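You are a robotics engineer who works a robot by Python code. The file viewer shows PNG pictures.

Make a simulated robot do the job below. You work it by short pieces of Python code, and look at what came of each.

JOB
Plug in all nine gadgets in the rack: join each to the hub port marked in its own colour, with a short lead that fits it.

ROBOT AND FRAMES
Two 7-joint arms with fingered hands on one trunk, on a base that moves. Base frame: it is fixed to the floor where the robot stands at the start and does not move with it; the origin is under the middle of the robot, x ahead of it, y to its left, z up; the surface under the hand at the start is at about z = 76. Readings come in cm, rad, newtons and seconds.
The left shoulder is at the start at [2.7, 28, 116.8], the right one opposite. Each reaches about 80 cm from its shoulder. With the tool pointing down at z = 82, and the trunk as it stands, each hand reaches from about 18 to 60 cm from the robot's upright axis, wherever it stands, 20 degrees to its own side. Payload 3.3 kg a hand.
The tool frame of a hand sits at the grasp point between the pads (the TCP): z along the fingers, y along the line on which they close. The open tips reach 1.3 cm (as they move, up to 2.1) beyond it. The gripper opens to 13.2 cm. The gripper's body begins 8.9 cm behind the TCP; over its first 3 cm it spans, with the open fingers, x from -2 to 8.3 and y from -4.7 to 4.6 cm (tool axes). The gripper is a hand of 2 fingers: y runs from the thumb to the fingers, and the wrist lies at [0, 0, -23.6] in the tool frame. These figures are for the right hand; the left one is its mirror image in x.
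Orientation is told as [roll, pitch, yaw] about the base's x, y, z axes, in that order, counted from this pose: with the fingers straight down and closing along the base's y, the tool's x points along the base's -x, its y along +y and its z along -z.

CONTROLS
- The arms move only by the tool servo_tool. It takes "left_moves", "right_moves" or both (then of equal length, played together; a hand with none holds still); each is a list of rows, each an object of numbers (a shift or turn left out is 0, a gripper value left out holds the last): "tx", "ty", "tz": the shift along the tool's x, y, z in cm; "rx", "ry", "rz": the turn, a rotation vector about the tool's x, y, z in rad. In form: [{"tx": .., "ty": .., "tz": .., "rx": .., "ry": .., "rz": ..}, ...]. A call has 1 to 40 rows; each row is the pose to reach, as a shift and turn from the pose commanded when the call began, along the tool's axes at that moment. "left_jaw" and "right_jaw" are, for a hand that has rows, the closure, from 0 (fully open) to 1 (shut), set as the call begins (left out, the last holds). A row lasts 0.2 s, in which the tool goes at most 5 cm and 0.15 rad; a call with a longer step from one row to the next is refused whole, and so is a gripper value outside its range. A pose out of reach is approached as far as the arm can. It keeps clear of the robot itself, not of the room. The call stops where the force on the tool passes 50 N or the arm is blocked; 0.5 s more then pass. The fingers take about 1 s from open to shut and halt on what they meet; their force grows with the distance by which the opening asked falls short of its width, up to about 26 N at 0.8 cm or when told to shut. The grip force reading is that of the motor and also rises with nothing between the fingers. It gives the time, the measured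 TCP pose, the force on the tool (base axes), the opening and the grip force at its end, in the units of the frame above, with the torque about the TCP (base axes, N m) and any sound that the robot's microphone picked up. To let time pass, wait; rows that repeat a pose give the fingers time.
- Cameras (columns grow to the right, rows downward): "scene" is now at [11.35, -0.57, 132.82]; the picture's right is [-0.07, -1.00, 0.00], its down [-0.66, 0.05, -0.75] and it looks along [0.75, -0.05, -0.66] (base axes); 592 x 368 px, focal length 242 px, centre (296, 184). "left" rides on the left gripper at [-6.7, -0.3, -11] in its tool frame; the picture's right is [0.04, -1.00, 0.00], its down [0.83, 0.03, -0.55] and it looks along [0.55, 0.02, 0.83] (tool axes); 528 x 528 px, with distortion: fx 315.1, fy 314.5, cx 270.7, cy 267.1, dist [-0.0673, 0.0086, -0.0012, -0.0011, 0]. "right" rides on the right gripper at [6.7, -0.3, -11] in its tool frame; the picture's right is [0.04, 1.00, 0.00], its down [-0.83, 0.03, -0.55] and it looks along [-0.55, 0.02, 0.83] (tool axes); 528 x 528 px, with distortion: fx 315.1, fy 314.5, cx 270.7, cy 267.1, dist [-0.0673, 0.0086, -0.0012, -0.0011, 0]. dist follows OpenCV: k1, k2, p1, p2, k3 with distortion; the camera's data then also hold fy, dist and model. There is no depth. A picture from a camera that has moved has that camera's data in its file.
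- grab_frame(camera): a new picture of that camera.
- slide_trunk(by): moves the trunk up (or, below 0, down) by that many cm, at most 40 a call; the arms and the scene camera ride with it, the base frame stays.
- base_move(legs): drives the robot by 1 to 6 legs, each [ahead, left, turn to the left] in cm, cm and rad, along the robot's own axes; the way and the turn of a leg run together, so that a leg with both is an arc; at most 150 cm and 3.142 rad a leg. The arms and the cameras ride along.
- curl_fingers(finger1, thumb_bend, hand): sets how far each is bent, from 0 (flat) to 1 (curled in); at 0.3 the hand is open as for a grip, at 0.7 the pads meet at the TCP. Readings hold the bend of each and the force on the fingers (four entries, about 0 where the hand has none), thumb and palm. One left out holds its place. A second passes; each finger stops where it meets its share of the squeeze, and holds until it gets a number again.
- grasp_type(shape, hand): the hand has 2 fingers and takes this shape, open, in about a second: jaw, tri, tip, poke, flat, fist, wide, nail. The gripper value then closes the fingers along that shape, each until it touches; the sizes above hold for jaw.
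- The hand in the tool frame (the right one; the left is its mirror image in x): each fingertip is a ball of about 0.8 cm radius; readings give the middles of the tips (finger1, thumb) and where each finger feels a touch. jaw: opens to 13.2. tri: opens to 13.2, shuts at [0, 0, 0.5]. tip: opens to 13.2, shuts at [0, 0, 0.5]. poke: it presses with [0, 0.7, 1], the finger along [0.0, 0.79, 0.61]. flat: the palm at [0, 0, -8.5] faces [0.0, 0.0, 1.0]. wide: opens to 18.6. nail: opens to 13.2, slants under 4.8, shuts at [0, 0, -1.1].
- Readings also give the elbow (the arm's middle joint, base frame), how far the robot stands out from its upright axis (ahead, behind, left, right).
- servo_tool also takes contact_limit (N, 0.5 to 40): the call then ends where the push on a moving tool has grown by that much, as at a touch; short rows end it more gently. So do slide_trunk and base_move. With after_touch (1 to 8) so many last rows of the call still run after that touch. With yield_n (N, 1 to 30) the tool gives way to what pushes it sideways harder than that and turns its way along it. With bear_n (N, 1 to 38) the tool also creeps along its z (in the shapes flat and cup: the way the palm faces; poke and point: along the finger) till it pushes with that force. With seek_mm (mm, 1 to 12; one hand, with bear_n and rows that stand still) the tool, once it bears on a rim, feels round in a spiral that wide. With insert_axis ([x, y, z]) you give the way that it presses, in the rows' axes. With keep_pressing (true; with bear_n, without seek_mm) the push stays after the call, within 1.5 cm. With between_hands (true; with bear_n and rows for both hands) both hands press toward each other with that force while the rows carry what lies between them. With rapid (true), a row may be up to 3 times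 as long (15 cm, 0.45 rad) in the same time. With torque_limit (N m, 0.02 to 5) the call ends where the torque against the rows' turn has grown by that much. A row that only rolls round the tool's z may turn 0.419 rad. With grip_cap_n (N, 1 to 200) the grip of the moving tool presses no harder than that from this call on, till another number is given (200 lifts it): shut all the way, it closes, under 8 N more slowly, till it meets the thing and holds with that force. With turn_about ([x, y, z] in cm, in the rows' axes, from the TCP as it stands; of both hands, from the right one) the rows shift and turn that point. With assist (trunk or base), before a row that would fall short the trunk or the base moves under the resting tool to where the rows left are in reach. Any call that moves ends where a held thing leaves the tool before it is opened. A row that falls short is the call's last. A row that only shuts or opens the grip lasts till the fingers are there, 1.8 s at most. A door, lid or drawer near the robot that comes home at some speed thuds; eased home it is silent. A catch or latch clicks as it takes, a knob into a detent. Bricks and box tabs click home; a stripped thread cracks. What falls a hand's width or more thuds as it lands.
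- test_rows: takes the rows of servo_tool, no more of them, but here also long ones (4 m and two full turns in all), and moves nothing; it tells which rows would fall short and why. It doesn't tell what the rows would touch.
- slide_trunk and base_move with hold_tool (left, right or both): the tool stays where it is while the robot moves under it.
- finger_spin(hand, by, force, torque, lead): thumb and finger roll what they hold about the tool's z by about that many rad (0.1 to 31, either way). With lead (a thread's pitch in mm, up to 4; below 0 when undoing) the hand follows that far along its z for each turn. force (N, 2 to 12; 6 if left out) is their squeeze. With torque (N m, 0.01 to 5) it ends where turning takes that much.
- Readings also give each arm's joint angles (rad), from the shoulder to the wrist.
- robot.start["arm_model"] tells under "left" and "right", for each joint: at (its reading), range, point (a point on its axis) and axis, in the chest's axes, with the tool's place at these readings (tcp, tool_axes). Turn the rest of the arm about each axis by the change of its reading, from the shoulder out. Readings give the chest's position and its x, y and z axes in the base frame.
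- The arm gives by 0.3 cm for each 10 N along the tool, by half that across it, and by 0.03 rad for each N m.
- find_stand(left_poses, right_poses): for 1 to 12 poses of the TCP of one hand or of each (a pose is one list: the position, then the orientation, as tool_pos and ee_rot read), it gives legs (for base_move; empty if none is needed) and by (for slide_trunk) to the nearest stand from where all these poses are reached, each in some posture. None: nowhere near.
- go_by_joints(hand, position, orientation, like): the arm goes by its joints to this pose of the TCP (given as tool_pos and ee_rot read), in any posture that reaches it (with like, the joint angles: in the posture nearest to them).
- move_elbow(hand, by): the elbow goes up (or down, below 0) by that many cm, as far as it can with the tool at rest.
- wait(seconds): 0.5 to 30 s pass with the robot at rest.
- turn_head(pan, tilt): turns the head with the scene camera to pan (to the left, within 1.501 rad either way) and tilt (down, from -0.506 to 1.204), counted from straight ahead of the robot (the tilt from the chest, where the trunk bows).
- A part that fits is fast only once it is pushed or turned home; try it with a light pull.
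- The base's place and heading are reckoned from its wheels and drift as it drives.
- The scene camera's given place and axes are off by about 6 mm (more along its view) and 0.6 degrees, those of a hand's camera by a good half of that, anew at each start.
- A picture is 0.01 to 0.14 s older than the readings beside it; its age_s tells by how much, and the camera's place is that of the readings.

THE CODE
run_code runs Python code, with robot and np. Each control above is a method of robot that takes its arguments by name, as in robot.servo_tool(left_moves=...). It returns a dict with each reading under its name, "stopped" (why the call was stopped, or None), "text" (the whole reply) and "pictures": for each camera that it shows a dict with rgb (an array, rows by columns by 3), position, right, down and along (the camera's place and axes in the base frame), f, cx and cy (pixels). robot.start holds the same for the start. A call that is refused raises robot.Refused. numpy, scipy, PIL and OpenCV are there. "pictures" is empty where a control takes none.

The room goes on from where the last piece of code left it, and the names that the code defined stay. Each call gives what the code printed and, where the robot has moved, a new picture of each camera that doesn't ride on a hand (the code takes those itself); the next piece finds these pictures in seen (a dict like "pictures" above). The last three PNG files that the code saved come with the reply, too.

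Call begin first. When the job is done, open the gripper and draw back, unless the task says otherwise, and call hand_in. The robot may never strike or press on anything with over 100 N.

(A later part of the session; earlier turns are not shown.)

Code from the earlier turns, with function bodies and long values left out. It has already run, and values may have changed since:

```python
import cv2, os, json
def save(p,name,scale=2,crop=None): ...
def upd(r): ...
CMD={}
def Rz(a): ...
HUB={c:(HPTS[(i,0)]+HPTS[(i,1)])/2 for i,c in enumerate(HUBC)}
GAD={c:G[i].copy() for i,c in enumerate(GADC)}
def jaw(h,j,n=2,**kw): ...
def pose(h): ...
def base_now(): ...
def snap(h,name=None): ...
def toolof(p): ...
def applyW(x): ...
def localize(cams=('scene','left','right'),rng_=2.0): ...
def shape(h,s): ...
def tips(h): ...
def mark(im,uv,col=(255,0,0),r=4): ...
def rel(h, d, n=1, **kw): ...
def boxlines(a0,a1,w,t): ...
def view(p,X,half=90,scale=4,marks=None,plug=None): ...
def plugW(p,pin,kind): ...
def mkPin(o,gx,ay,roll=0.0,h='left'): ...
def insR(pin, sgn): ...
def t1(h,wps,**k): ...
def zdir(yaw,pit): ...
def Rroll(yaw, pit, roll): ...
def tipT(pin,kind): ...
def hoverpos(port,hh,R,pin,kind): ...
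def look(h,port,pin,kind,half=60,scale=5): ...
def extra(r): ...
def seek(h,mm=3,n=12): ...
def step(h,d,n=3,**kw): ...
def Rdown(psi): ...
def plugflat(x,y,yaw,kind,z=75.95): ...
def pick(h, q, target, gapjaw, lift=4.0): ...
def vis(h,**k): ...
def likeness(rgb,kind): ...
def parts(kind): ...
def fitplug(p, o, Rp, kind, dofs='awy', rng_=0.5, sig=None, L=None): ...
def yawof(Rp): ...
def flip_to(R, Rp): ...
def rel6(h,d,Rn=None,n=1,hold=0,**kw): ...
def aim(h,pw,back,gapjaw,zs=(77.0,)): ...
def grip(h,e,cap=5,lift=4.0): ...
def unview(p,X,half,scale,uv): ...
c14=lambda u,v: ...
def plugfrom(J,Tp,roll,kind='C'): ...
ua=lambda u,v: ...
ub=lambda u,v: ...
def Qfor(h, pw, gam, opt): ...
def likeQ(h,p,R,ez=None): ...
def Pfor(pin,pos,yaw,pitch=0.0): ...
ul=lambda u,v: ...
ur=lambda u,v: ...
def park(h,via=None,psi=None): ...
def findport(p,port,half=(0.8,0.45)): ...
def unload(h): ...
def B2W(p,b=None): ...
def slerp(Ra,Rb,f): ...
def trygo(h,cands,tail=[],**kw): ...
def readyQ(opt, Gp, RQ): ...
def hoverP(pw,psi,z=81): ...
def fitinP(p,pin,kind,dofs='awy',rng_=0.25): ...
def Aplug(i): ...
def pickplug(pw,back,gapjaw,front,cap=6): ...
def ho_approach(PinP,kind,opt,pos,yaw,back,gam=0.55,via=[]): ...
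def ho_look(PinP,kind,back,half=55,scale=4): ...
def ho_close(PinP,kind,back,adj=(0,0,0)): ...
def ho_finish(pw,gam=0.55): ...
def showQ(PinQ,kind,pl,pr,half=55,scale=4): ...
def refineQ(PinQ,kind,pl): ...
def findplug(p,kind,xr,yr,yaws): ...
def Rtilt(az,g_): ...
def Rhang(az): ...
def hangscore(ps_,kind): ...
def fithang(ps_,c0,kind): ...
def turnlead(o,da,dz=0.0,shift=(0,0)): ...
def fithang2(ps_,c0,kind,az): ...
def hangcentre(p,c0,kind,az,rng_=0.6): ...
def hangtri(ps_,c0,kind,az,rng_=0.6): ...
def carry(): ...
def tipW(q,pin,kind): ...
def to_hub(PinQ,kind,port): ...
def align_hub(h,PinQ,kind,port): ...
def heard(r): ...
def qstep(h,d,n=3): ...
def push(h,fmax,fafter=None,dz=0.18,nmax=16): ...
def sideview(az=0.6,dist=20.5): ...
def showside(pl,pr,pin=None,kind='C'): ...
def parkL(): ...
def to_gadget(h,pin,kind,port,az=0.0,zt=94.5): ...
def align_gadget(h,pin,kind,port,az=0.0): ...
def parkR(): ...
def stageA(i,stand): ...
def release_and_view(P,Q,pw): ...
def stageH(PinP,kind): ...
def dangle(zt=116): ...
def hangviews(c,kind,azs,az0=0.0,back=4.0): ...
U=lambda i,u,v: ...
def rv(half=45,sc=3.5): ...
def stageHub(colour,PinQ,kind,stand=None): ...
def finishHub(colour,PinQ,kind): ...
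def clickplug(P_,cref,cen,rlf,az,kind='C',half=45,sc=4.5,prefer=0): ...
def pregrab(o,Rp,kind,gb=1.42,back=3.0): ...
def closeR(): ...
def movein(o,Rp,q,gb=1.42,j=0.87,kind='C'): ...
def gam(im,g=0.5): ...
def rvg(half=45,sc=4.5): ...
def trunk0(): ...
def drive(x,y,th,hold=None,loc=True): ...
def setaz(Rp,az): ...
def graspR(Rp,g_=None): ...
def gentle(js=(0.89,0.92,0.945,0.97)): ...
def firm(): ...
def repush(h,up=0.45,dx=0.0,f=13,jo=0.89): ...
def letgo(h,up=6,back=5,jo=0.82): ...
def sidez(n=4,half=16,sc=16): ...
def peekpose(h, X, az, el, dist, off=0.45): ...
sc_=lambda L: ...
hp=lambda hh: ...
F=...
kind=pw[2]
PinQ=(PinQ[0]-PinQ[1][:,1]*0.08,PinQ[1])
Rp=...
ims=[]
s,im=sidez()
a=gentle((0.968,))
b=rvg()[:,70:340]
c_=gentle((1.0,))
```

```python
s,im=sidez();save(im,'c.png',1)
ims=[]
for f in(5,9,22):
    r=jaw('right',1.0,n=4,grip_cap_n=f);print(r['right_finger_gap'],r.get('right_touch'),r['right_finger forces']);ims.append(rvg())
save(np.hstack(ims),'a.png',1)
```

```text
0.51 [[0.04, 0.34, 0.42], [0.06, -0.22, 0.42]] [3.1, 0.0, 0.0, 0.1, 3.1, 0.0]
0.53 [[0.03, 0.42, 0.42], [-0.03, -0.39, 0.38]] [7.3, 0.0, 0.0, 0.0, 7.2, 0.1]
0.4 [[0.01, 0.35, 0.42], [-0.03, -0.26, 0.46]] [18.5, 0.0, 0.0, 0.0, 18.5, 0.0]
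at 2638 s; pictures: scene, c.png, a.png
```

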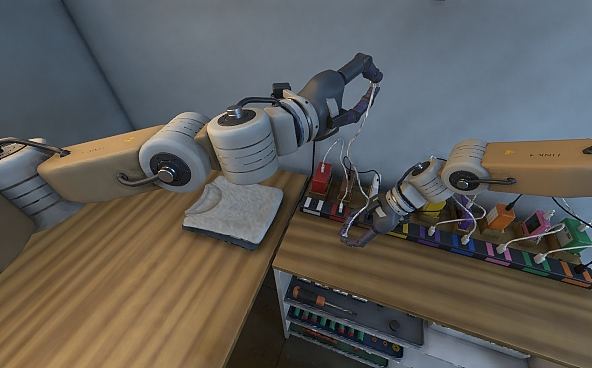

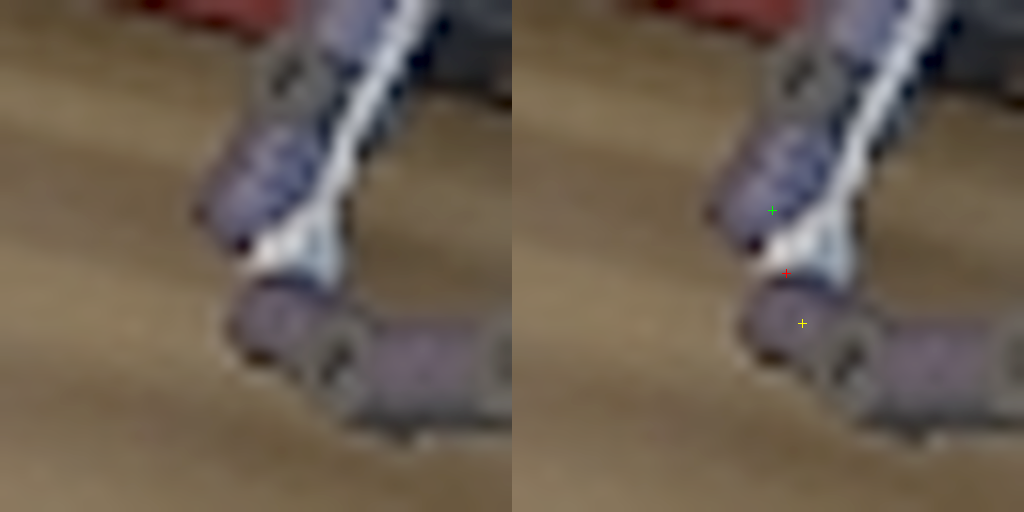

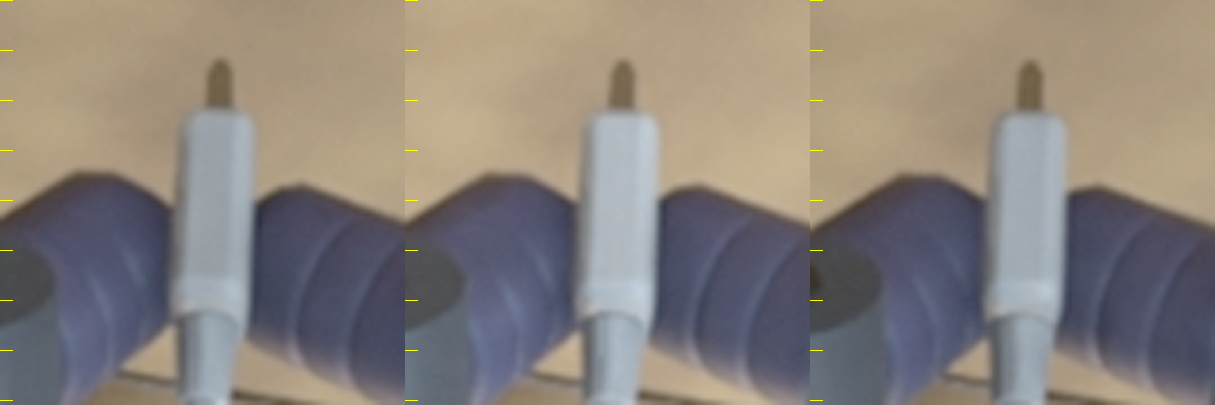

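```python
trunk0()
PinQ,ent,ims=stageHub('white',PinQ,kind,stand=(6.8,19.5,0))
print(ent,PinQ);save(rvg(),'b.png',1);save(gam(np.hstack(ims),0.7),'a.png',1)
```

```text
W corr [-0.067 -0.439 -0.007] [('scene', 171), ('left', 117), ('right', 69)]
base [ 6.719 19.306 -0.011]
refine dy 0.00 slope -0.01 a [-0.521 -0.053  0.852]
tip-port [-0.065  0.01   0.377] axis [ 0.002  0.001 -1.   ] fit (50, 0.09937653892472673)
[z 81.55 F 0.3 0.0 0.1] [z 81.41 F -0.5 -0.6 3.1] [z 81.39 F -1.1 -0.3 6.9] 
tip-port [-0.025  0.012  0.118] axis [ 0.007 -0.001 -1.   ] fit (48, 0.10813480877413842)
False (array([-0.834, -0.111,  1.633]), array([[-0.521,  0.853, -0.028],
       [-0.053,  0.   ,  0.999],
       [ 0.852,  0.522,  0.046]]))
at 2660 s; pictures: scene, b.png, a.png
```

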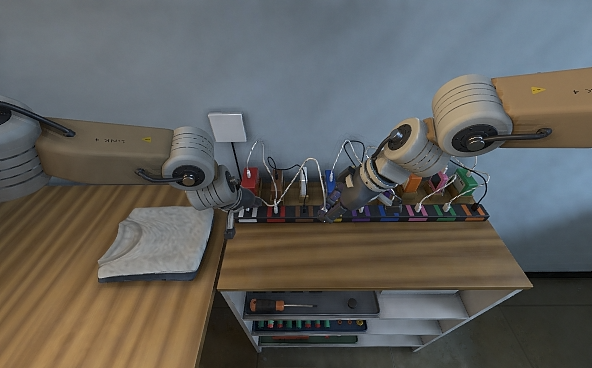

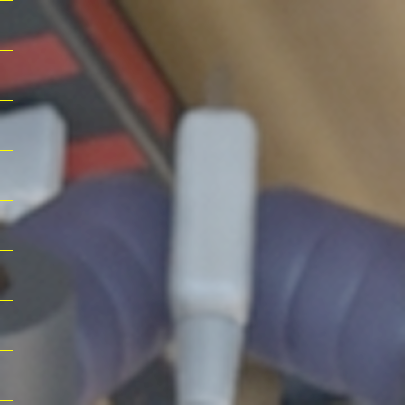

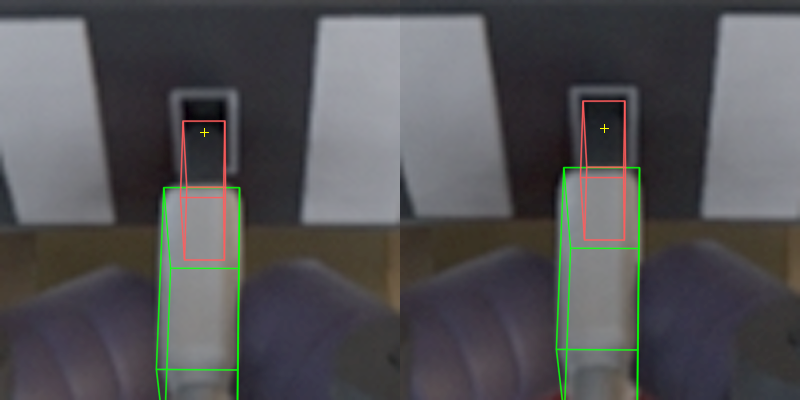

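```python
port=HUB['white']
qstep('left',[0,0,0.4]);rel('left',[-0.1,0,0],hold=2);r=seek('left',3,10)
d,im,q=look('left',port,PinQ,kind,40,5)
save(gam(np.hstack([im,view(q,port+[0,0,0.7],40,5)]),0.7),'a.png',1)
```

```text
[z 81.56 F 0.1 -0.4 -0.2] left t 2678.2 pos [57.53, 34.73, 80.86] rot [0.083, 0.561, -3.066] F [0.1, -2.2, 9.5] gap 0.49 gf 25.9 stop None
['the left tool went since the first touch: [-0.32, 0.13, -0.43]'] [-0.4, -0.07, 5.79] [-0.03, -0.07, -0.02]
tip-port [-0.407  0.109 -0.32 ] axis [ 0.014 -0.014 -1.   ] fit (40, 0.09356066958187767)
at 2678 s; pictures: scene, a.png
```

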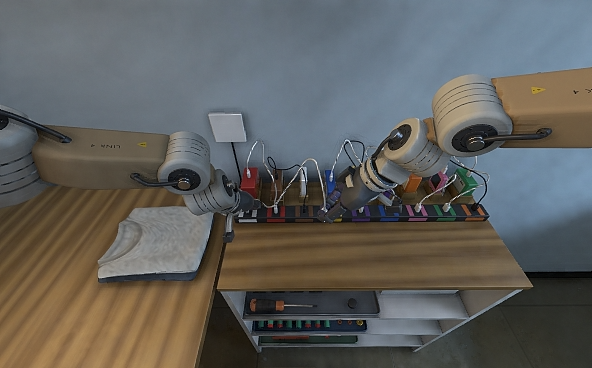

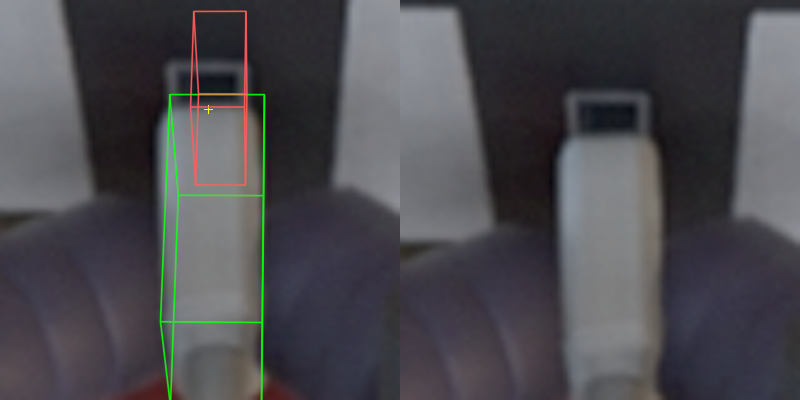

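```python
sn=push('left',22,17);d,im,q=look('left',port,PinQ,kind,40,5);print(sn)
ims=[view(q,port+[0,0,0.7],40,5)]
if sn:
    letgo('left',up=4,back=7,jo=0.84);ims.append(view(snap('left'),port,40,5))
save(gam(np.hstack(ims),0.7),'a.png',1)
```

```text
[z 80.95 F -0.0 -2.1 11.9] [z 80.82 F -0.8 -0.9 13.8] [z 80.49 F -0.2 -0.8 9.7 ['heard: snap']] [z 80.34 F 0.9 -1.1 13.2] [z 80.35 F 2.1 -0.0 17.7] 
tip-port [-0.237  0.032 -0.882] axis [ 0.017 -0.015 -1.   ] fit (38, 0.11815966902311646)
True
step [0.  0.  0.8] pos [59.046 33.085 80.45 ] F [3.08, -2.72, 2.68] M [-0.05, -0.03, -0.01] [] 
step [0.    0.    0.134] pos [58.996 33.076 80.5  ] F [3.79, -2.43, -1.31] M [-0.01, -0.01, 0.03] [] 
left t 2691.2 pos [53.54, 35.14, 90.38] rot [0.079, 0.556, -3.069] F [0.0, -0.2, -0.1] gap 2.13 gf 0.0 stop None
at 2691 s; pictures: scene, a.png
```

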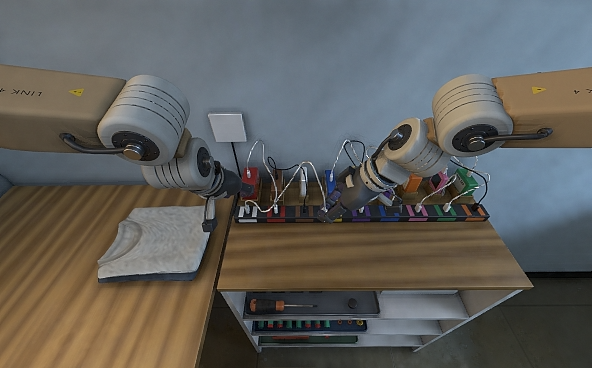

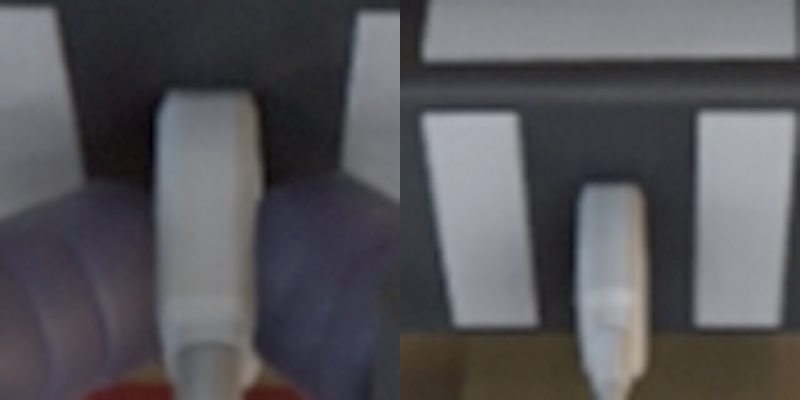

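```python
pl,pr=sideview()
for h in('right','left'):
    p_,R_=pose(h);assert trygo(h,[[(p_+[0,2,8],R_)]],step=2)
pl,pr=snap('left'),snap('right')
PinR=mkPin([0.95,0.05,1.35],0.55,0.0,h='right')
save(gam(showside(pl,pr,PinR,'C'),0.7),'a.png',1)
```

```text
at 2700 s; pictures: scene, a.png
```

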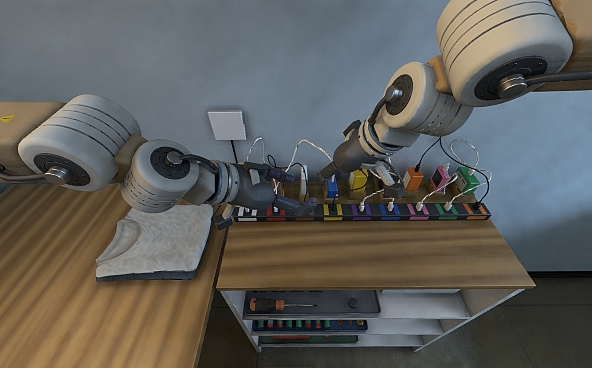

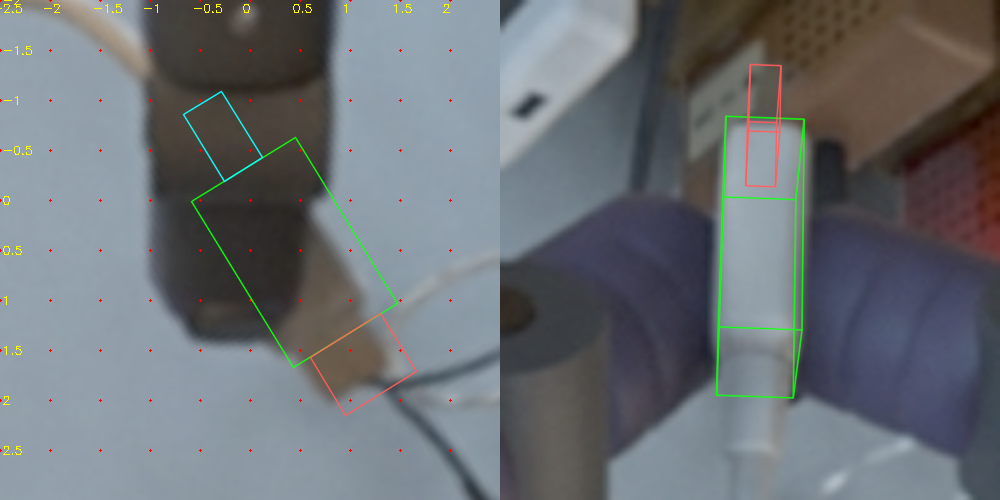

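```python
PinR=mkPin([0.9,0.04,1.33],0.55,0.0,h='right')
parkL()
AZ=0.0;RI=insR(PinR,1)
p_,R_=pose('right');assert trygo('right',[[(np.array([54,13,98.]),slerp(R_,RI,0.3))]],step=2,rstep=0.1)
port=GAD['white'];drive(5.8,19,0.22,hold='right')
hp=lambda hh:hoverpos(port,hh,RI,PinR,'C')
assert trygo('right',[[(np.array([58,16,97.]),slerp(pose('right')[1],RI,0.8)),(hp(7)+[-3,0,0],RI),(hp(3.5),RI),(hp(1.6),RI)]],tail=[(hp(-1.0),RI)],step=1.5,rstep=0.1)
q=snap('right');save(np.hstack([view(q,port+[0,0,0.7],66,4,[(port,(255,0,0))],plugW(q,PinR,'C')),q['rgb']]),'a.png',1)
```

```text
W corr [0.023 0.253 0.006] [('scene', 216), ('left', 101), ('right', 117)]
base [ 5.971 18.956  0.227]
at 2711 s; pictures: scene, a.png
```

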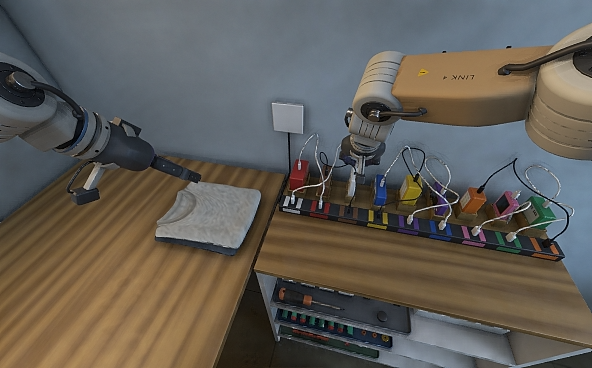

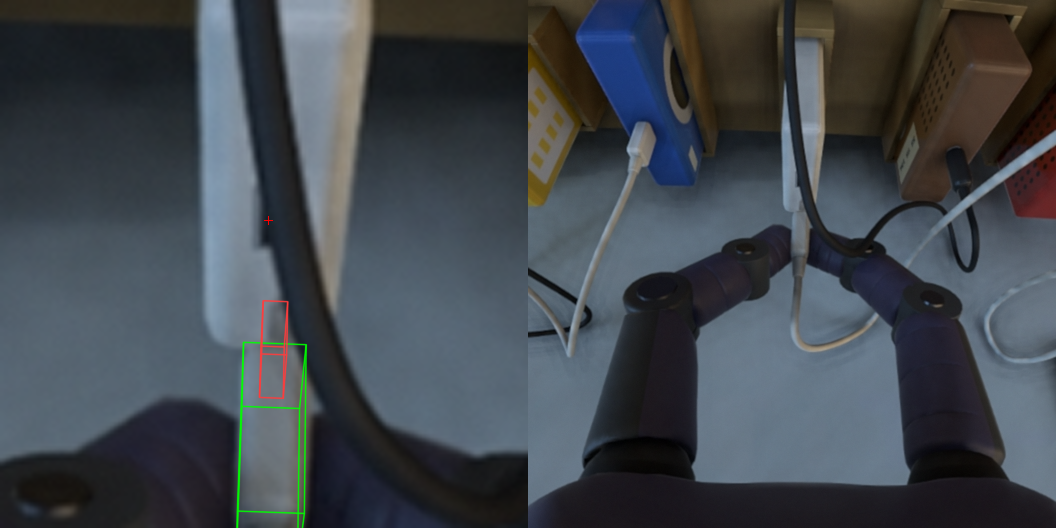

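```python
rel('right',[0,-1.6,0],n=3,hold=3)
q=snap('right');Xp,sz=findport(q,port);print(Xp-port,sz)
save(view(q,port+[0,0,0.3],40,7,[(Xp,(255,0,0))]),'a.png',1)
```

```text
[0.006 0.062 0.018] (np.float64(2.2), np.float64(0.86))
at 2713 s; pictures: scene, a.png
```

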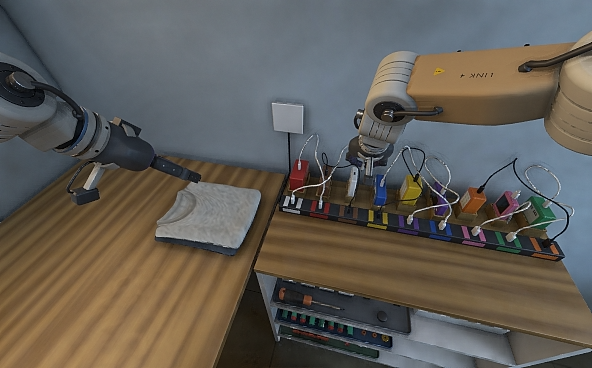

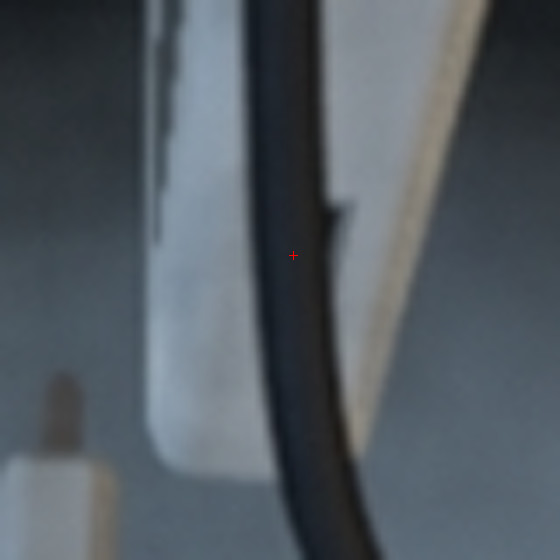

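```python
rel('right',[0,3.4,0],n=5,hold=3)
q=snap('right');Xp,sz=findport(q,port);print(Xp-port,sz)
save(np.hstack([view(q,port+[0,0,0.3],44,6,[(Xp,(255,0,0)),(port,(0,255,0))]),q['rgb']]),'a.png',1)
```

```text
[0.07  0.145 0.058] (np.float64(0.98), np.float64(0.4))
at 2714 s; pictures: scene, a.png
```

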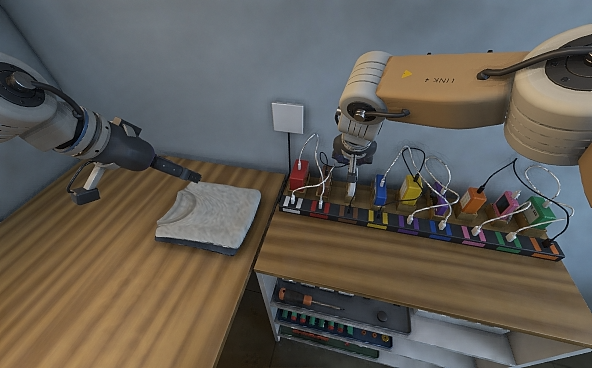

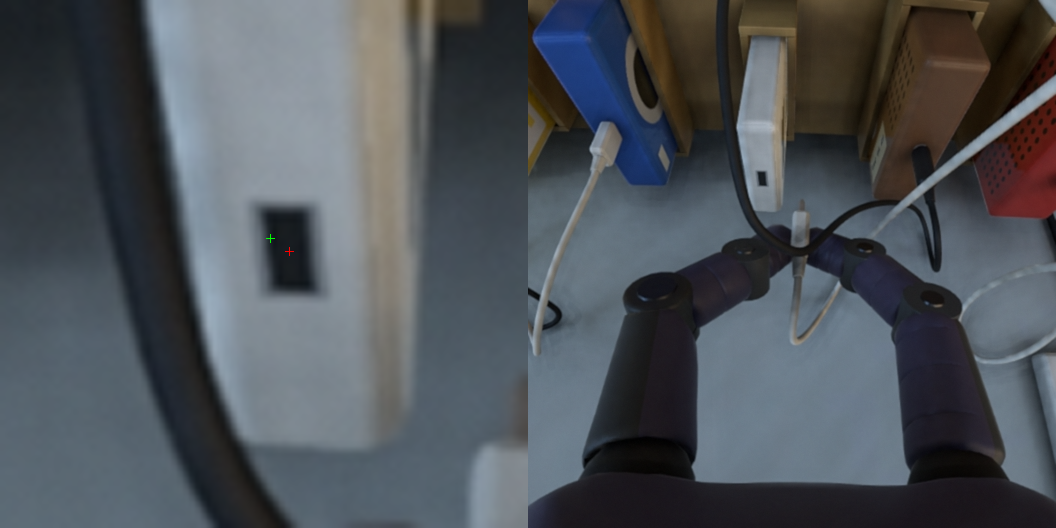

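```python
for hh in(1.0,0.45):
    q=snap('right');tv,Rv=toolof(q)
    rel6('right',hoverpos(Xp,hh,RI,PinR,'C')-tv,RI,n=3,hold=3,contact_limit=3)
q=snap('right');print(tipW(q,PinR,'C')-Xp)
save(gam(np.hstack([view(q,Xp+[0,0,0.3],33,8,[(Xp,(255,0,0))],plugW(q,PinR,'C')),view(q,Xp+[0,0,0.3],33,8)]),0.8),'a.png',1)
```

```text
[-0.001 -0.077  0.708]
at 2717 s; pictures: scene, a.png
```

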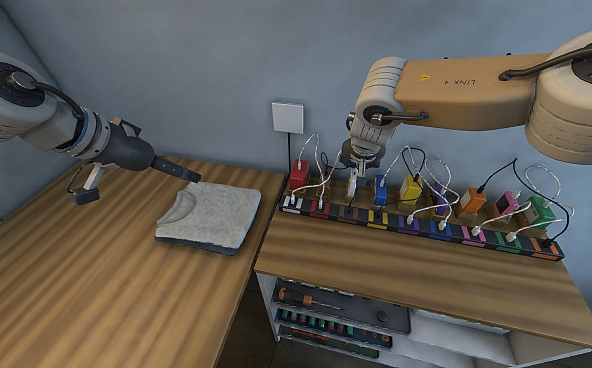

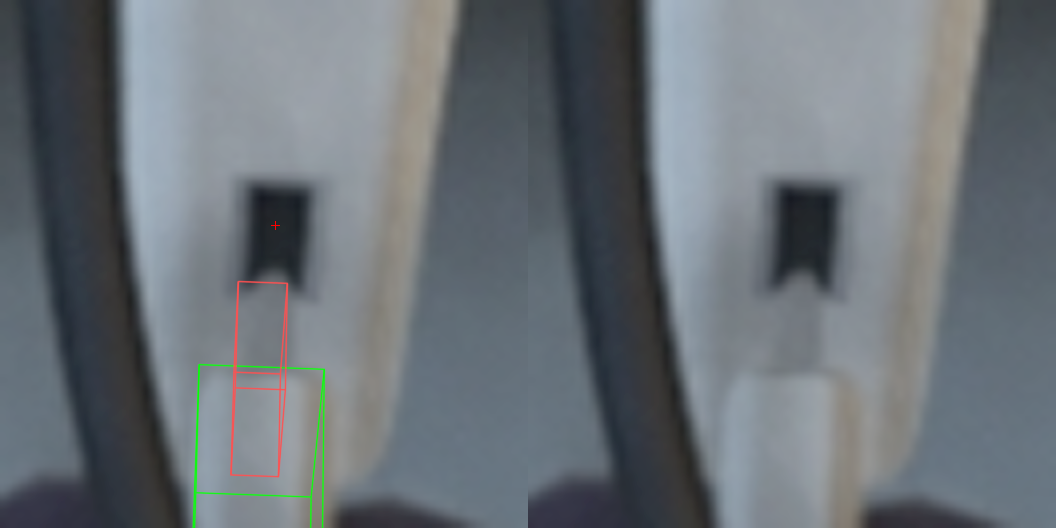

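```python
rel('right',[0.1,0,-0.25],hold=3,contact_limit=3)
q0=snap('right')
push('right',5,dz=0.15)
q=snap('right');print(tipW(q,PinR,'C')-Xp)
save(gam(np.hstack([view(q0,Xp+[0,0,0.3],33,8),view(q,Xp+[0,0,0.3],33,8)]),0.8),'a.png',1)
```

```text
[z 87.84 F 0.4 0.2 0.2] [z 87.56 F -0.4 -0.2 0.9] [z 87.59 F -0.5 -0.4 1.8] [z 87.47 F 0.3 -0.6 4.0] [z 87.37 F 0.6 -0.6 6.0] 
[ 0.019  0.042 -0.162]
at 2722 s; pictures: scene, a.png
```

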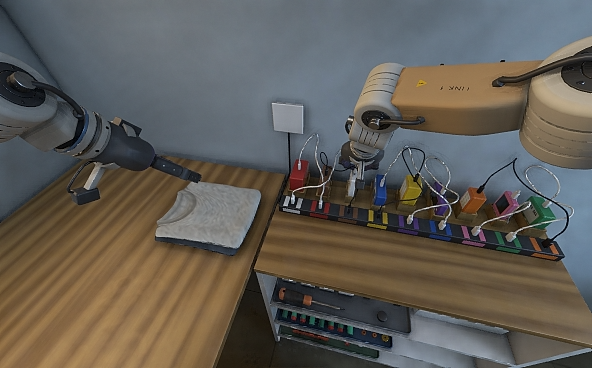

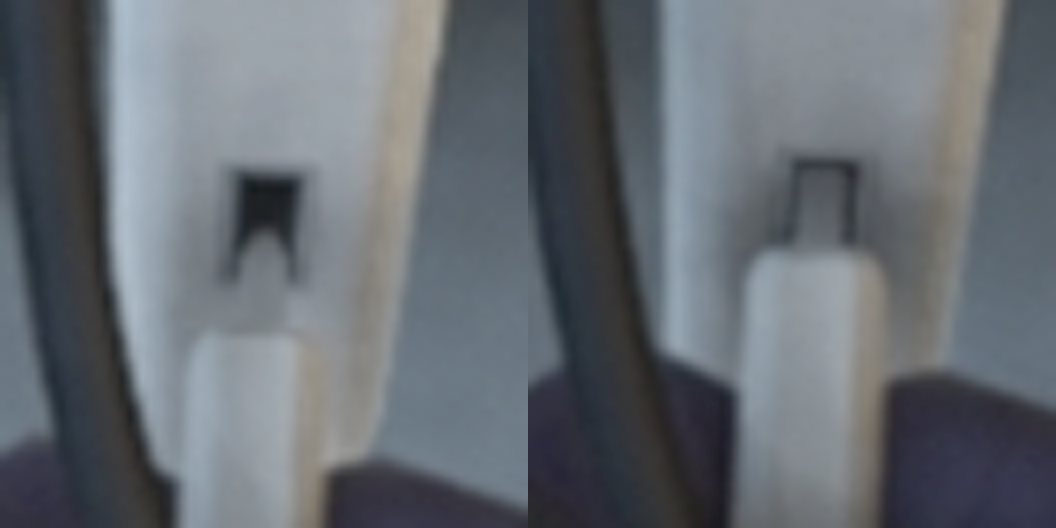

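```python
sn=False
for i in range(12):
    r,F=qstep('right',[-0.035 if F[0]<2.5 or i==0 else 0,0,-0.16]);sn=sn or heard(r)
    if F[2]>(14 if sn else 16): break
q=snap('right');print(sn,tipW(q,PinR,'C')-Xp)
r=upd(robot.wait(seconds=0.5));print(r.get('right_touch'),r['right_finger forces'],r['right_finger_gap'])
save(gam(np.hstack([view(q,Xp+[0,0,0.3],33,8),view(q,Xp+[0,0,0.7],66,4)]),0.8),'a.png',1)
```

```text
[z 87.25 F 1.5 -1.1 7.3] [z 87.17 F 1.5 -0.8 8.3] [z 87.12 F 3.1 -0.7 11.9] [z 86.86 F 1.7 -1.0 9.4 ['heard: snap']] [z 86.83 F 1.4 -0.4 11.9] [z 86.77 F 1.2 -0.7 13.9] [z 86.75 F 0.8 0.1 16.3] True [ 0.005 -0.109 -0.908]
[[0.05, 0.41, 0.38], [-0.05, -0.3, 0.31]] [22.4, 0.1, 0.1, 0.0, 22.0, 0.0] 0.46
at 2727 s; pictures: scene, a.png
```

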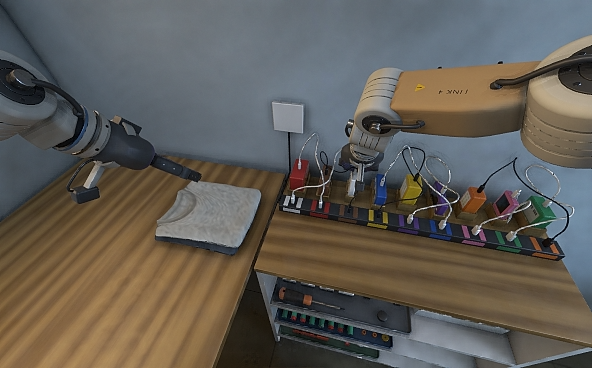

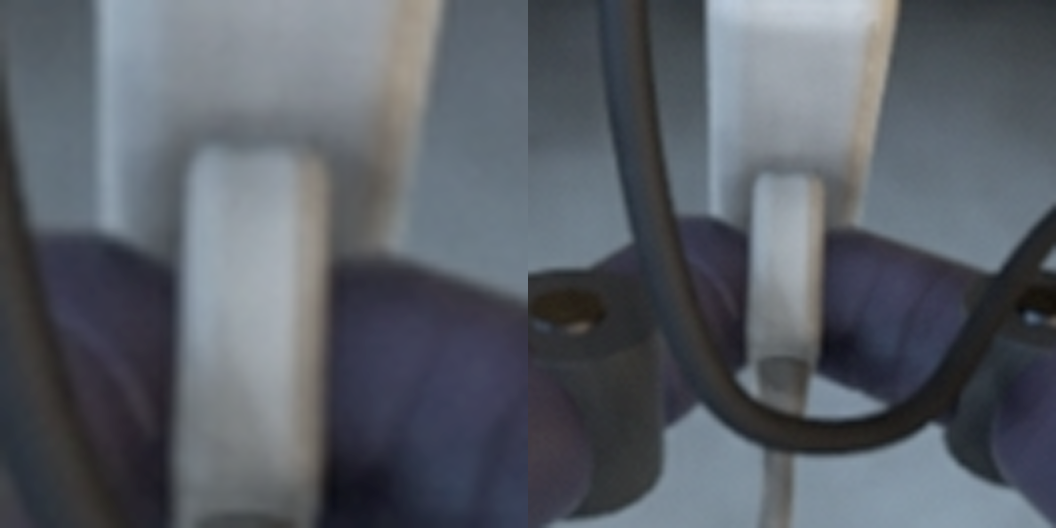

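```python
letgo('right',up=6,back=7,jo=0.85)
q=snap('right');s=snap('scene')
save(np.hstack([q['rgb'],cv2.resize(view(s,[63,22,90],53,5),(528,528))]),'a.png',1)
```

```text
step [0.  0.  0.8] pos [67.413 17.443 86.94 ] F [0.44, 0.2, 4.87] M [0.02, -0.04, 0.01] [] 
step [0.    0.    0.244] pos [67.512 17.42  87.05 ] F [0.44, 0.03, -0.26] M [0.02, -0.01, -0.01] [] 
right t 2735.5 pos [62.74, 18.81, 98.98] rot [0.004, -0.548, 0.028] F [0.1, 1.4, 0.1] gap 2.07 gf 0.1 stop None
at 2736 s; pictures: scene, a.png
```

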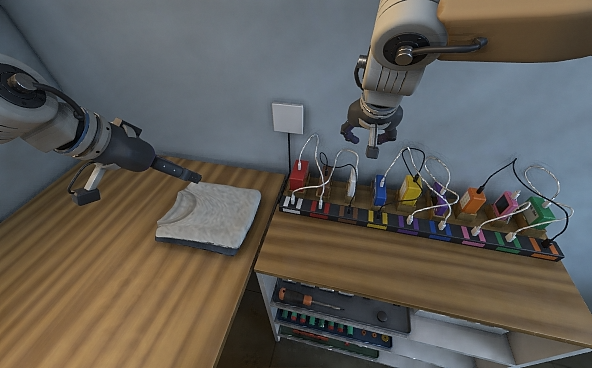

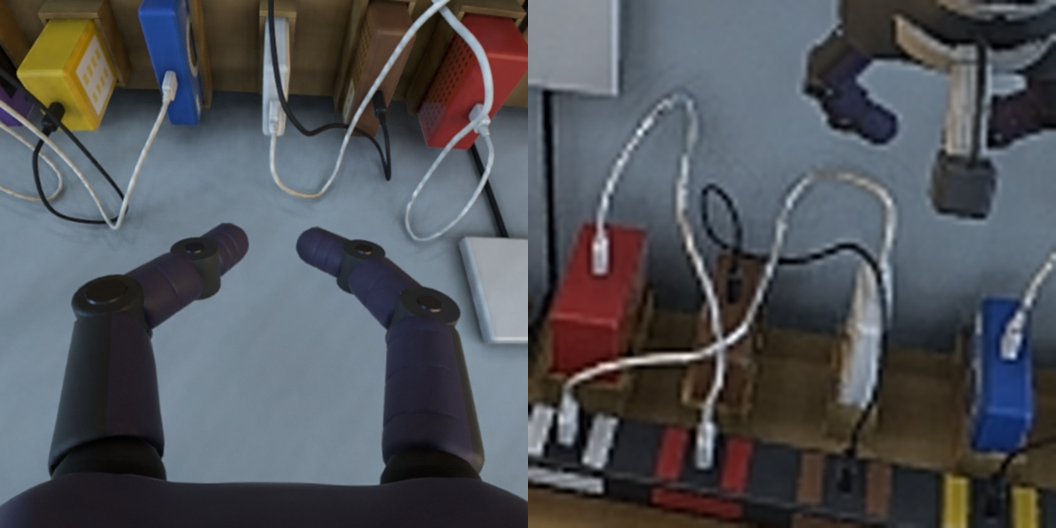

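```python
p_,R_=pose('right');assert trygo('right',[[(p_+[-7,0,1],Rtilt(0.1,0.4))]],step=2)
parkR();trunk0()
drive(0,15,0)
INS={}
def lab(im,t):
    im=np.ascontiguousarray(im);cv2.putText(im,t,(4,16),cv2.FONT_HERSHEY_SIMPLEX,0.55,(255,255,0),1,cv2.LINE_AA);return im
def inspect_(h,y,az=0.0):
    X=np.array([67.4,y,83.5]);T,R=peekpose(h,X,az,0.42,26,0.12)
    T2,R2=peekpose(h,np.array([59.3,y,78.6]),az,0.5,20,0.12)
    out=[]
    for (T_,R_),D,nm in(((T,R),GAD,'gadget'),((T2,R2),HUB,'hub')):
        p0,R0_=pose(h)
        ok=trygo(h,[[(np.array([min(p0[0],52),p0[1],max(p0[2],90)]),R0_),(np.array([52,T_[1],92.]),R_),(T_,R_)],[(T_,R_)]],step=2.5,contact_limit=None) if False else trygo(h,[[(T_,R_)]],step=2.5)
        if not ok: continue
        q=snap(h);out.append(q)
        for c_,P in D.items():
            if abs(P[1]-y)<9: INS[(c_,nm)]=lab(gam(view(q,P+[0,0,0.6],20,7.5),0.7),c_+' '+nm)
    return out
jaw('left',0.7)
T,R=peekpose('left',np.array([67.4,25.2,83.5]),0,0.42,26,0.12);print(T)
assert trygo('left',[[(T+[-3,3,6],R)]],step=2.5)
qs=inspect_('left',25.2)
save(np.vstack([np.hstack([INS[(c_,'gadget')] for c_ in('white','brown','red')]),np.hstack([INS[(c_,'hub')] for c_ in('brown','red','white')])]),'a.png',1.2)
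save(np.hstack([q['rgb'][::-1,::-1] for q in qs]),'b.png',1.2)
```

```text
trunk 1.5
W corr [-0.064 -0.181 -0.002] [('scene', 207), ('left', 161), ('right', 122)]
base [ 0.053 15.123  0.006]
[55.832 24.9   89.893]
at 2748 s; pictures: scene, a.png, b.png
```

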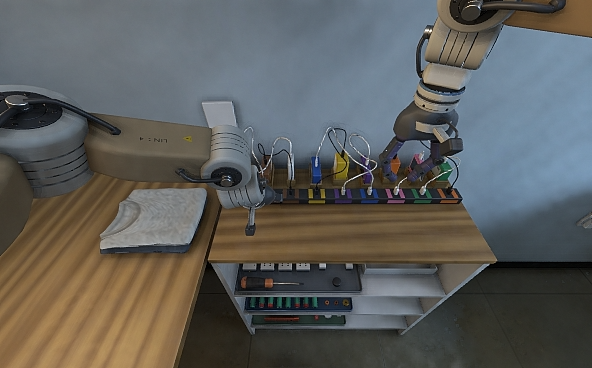

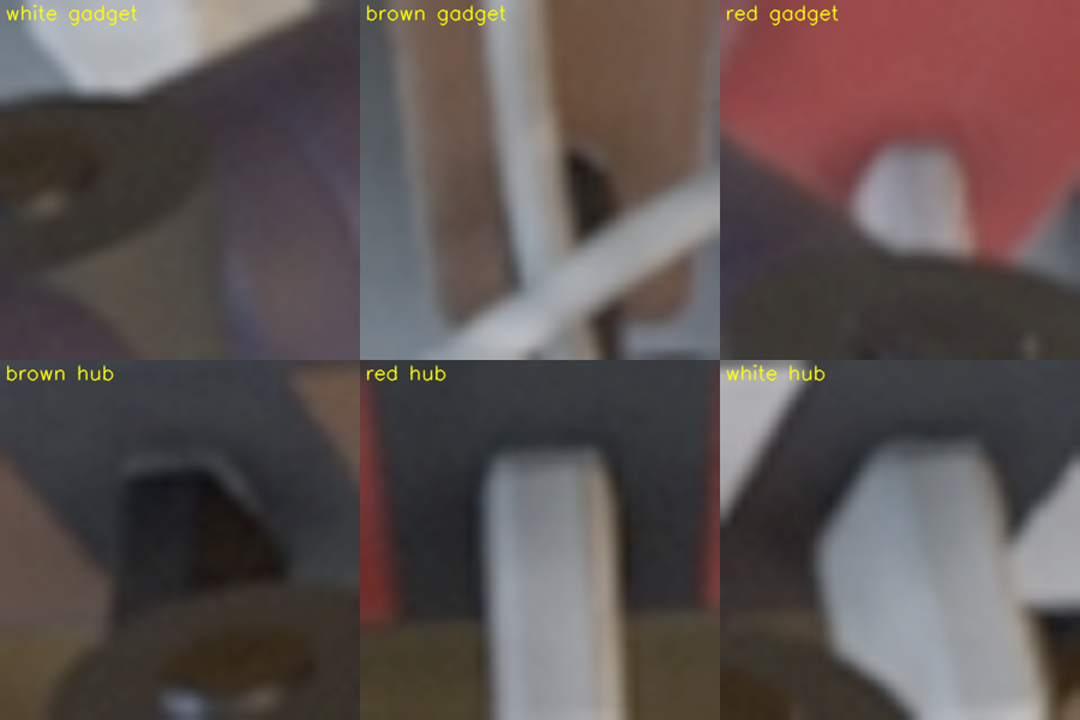

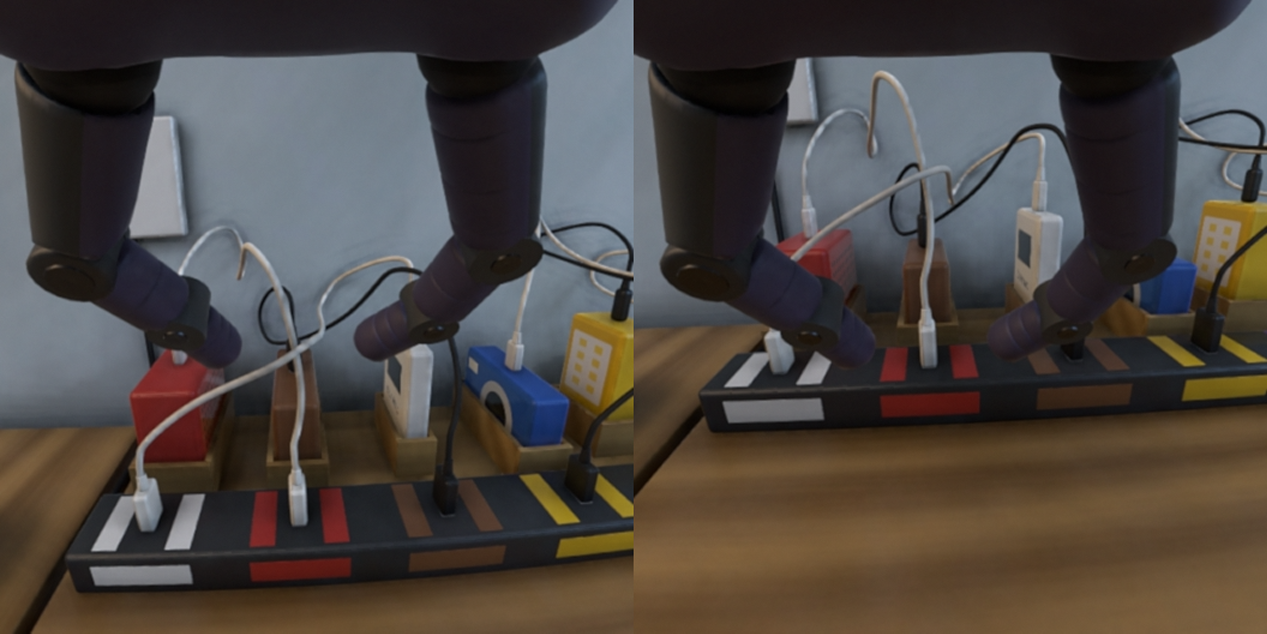

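```python
print(pose('left')[0]);jaw('left',0.6)
rel('left',[-1,0,1.0],hold=2)
shots={}
for y in(25.2,17.5,9.8,2.1,-5.6,-13.35,-21.1,-28.8):
    if y<25:
        b=base_now();d=Rz(b[2]).T@np.array([0-b[0],(y-10.1)-b[1],0])
        r=upd(robot.base_move(legs=[[float(d[0]),float(d[1]),0.0]]));CMD.clear()
        if r['stopped']: print(r['stopped']);break
        upd(robot.wait(seconds=0.5))
    shots[y]=vis('left')
def crop(c_,D,nm,dy=0):
    y=min(shots,key=lambda v:abs(v-D[c_][1]-dy));return lab(gam(view(shots[y],D[c_]+[0,0,0.7],20,7),0.7)[::-1,::-1],c_+' '+nm)
cols=['white','red','brown','yellow','purple','blue','pink','green','orange']
def sheet(D,nm,dy=0):
    t=[crop(c_,D,nm,dy) for c_ in cols];t.append(t[0]*0)
    return np.vstack([np.hstack(t[:5]),np.hstack(t[5:])])
save(sheet(GAD,'gadget'),'a.png',1);save(sheet(HUB,'hub'),'b.png',1)
save(np.hstack([shots[2.1]['rgb'][::-1,::-1],shots[-21.1]['rgb'][::-1,::-1]]),'c.png',1.3)
```

```text
[53.288 24.974 82.93 ]
no hub fit 9
no hub fit 7
no hub fit 0
no hub fit 0
at 2764 s; pictures: scene, a.png, b.png, c.png
```

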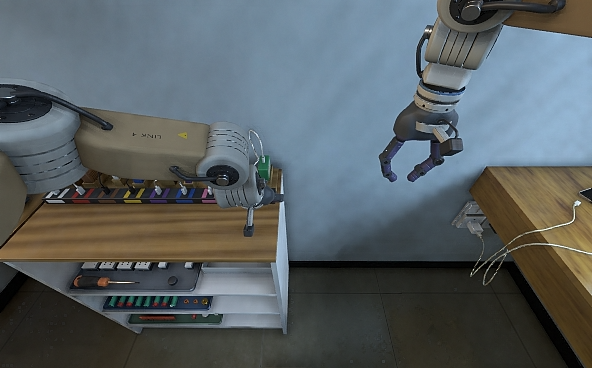

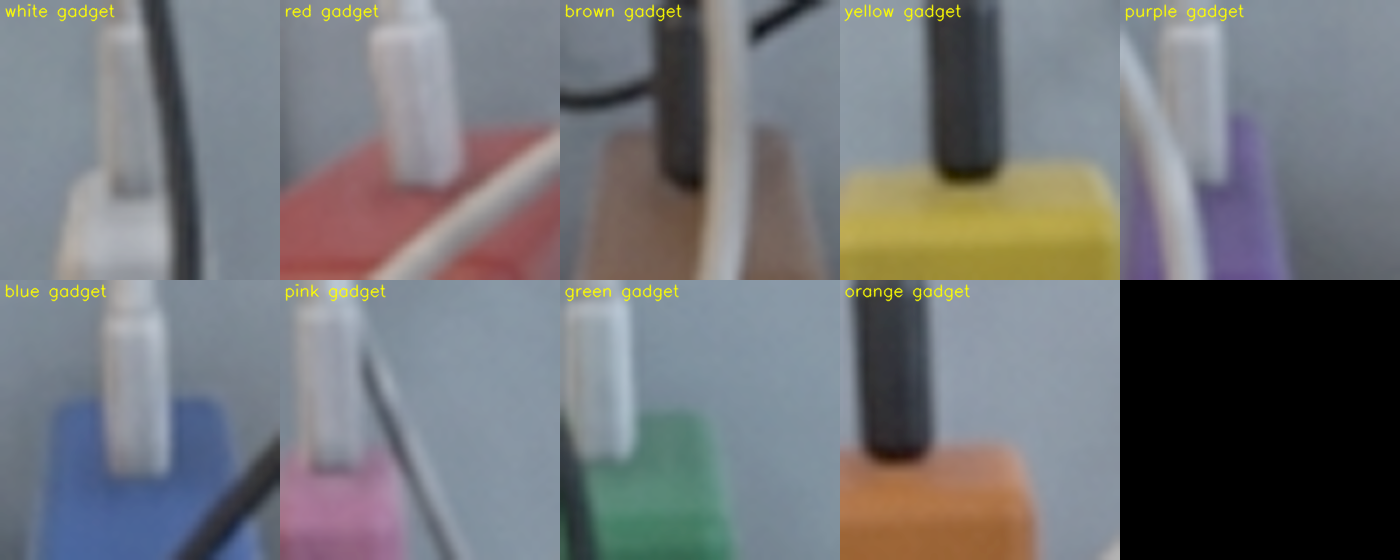

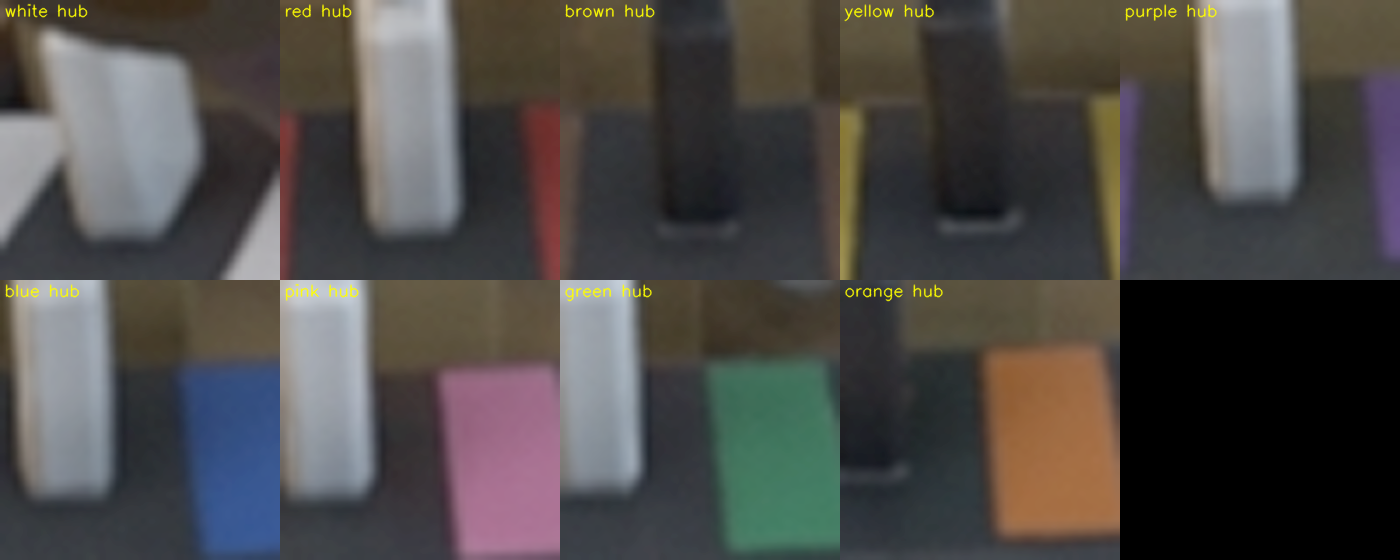

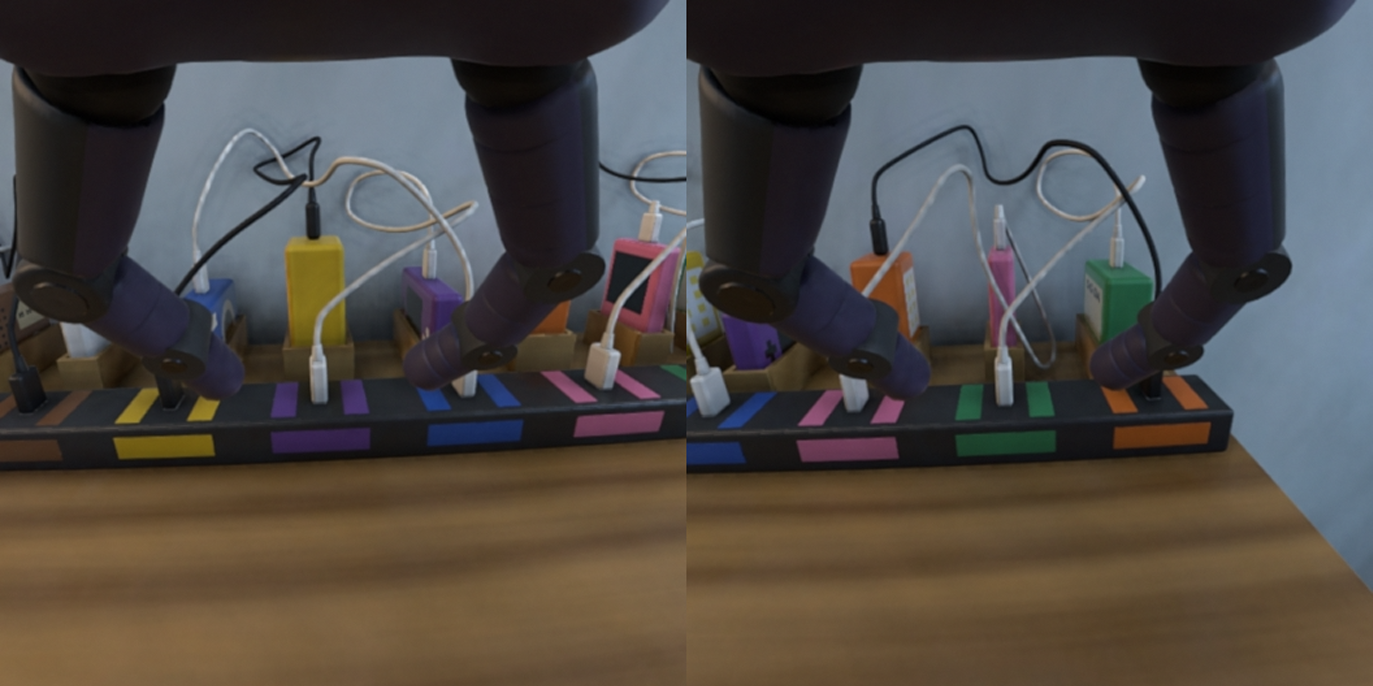

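```python
def cr(y,P,half=28,sc=6): return gam(view(shots[y],P,half,sc),0.7)[::-1,::-1]
P=GAD['pink']+[0,0.9,0.8]
r1=np.hstack([cr(y,P) for y in(2.1,-13.35,-21.1,-28.8)])
P=HUB['yellow']+[0,0,0.8]
r2=np.hstack([cr(y,P) for y in(25.2,17.5,9.8,-5.6)])
save(np.vstack([r1,r2]),'a.png',1)
```

```text
at 2764 s; pictures: a.png
```

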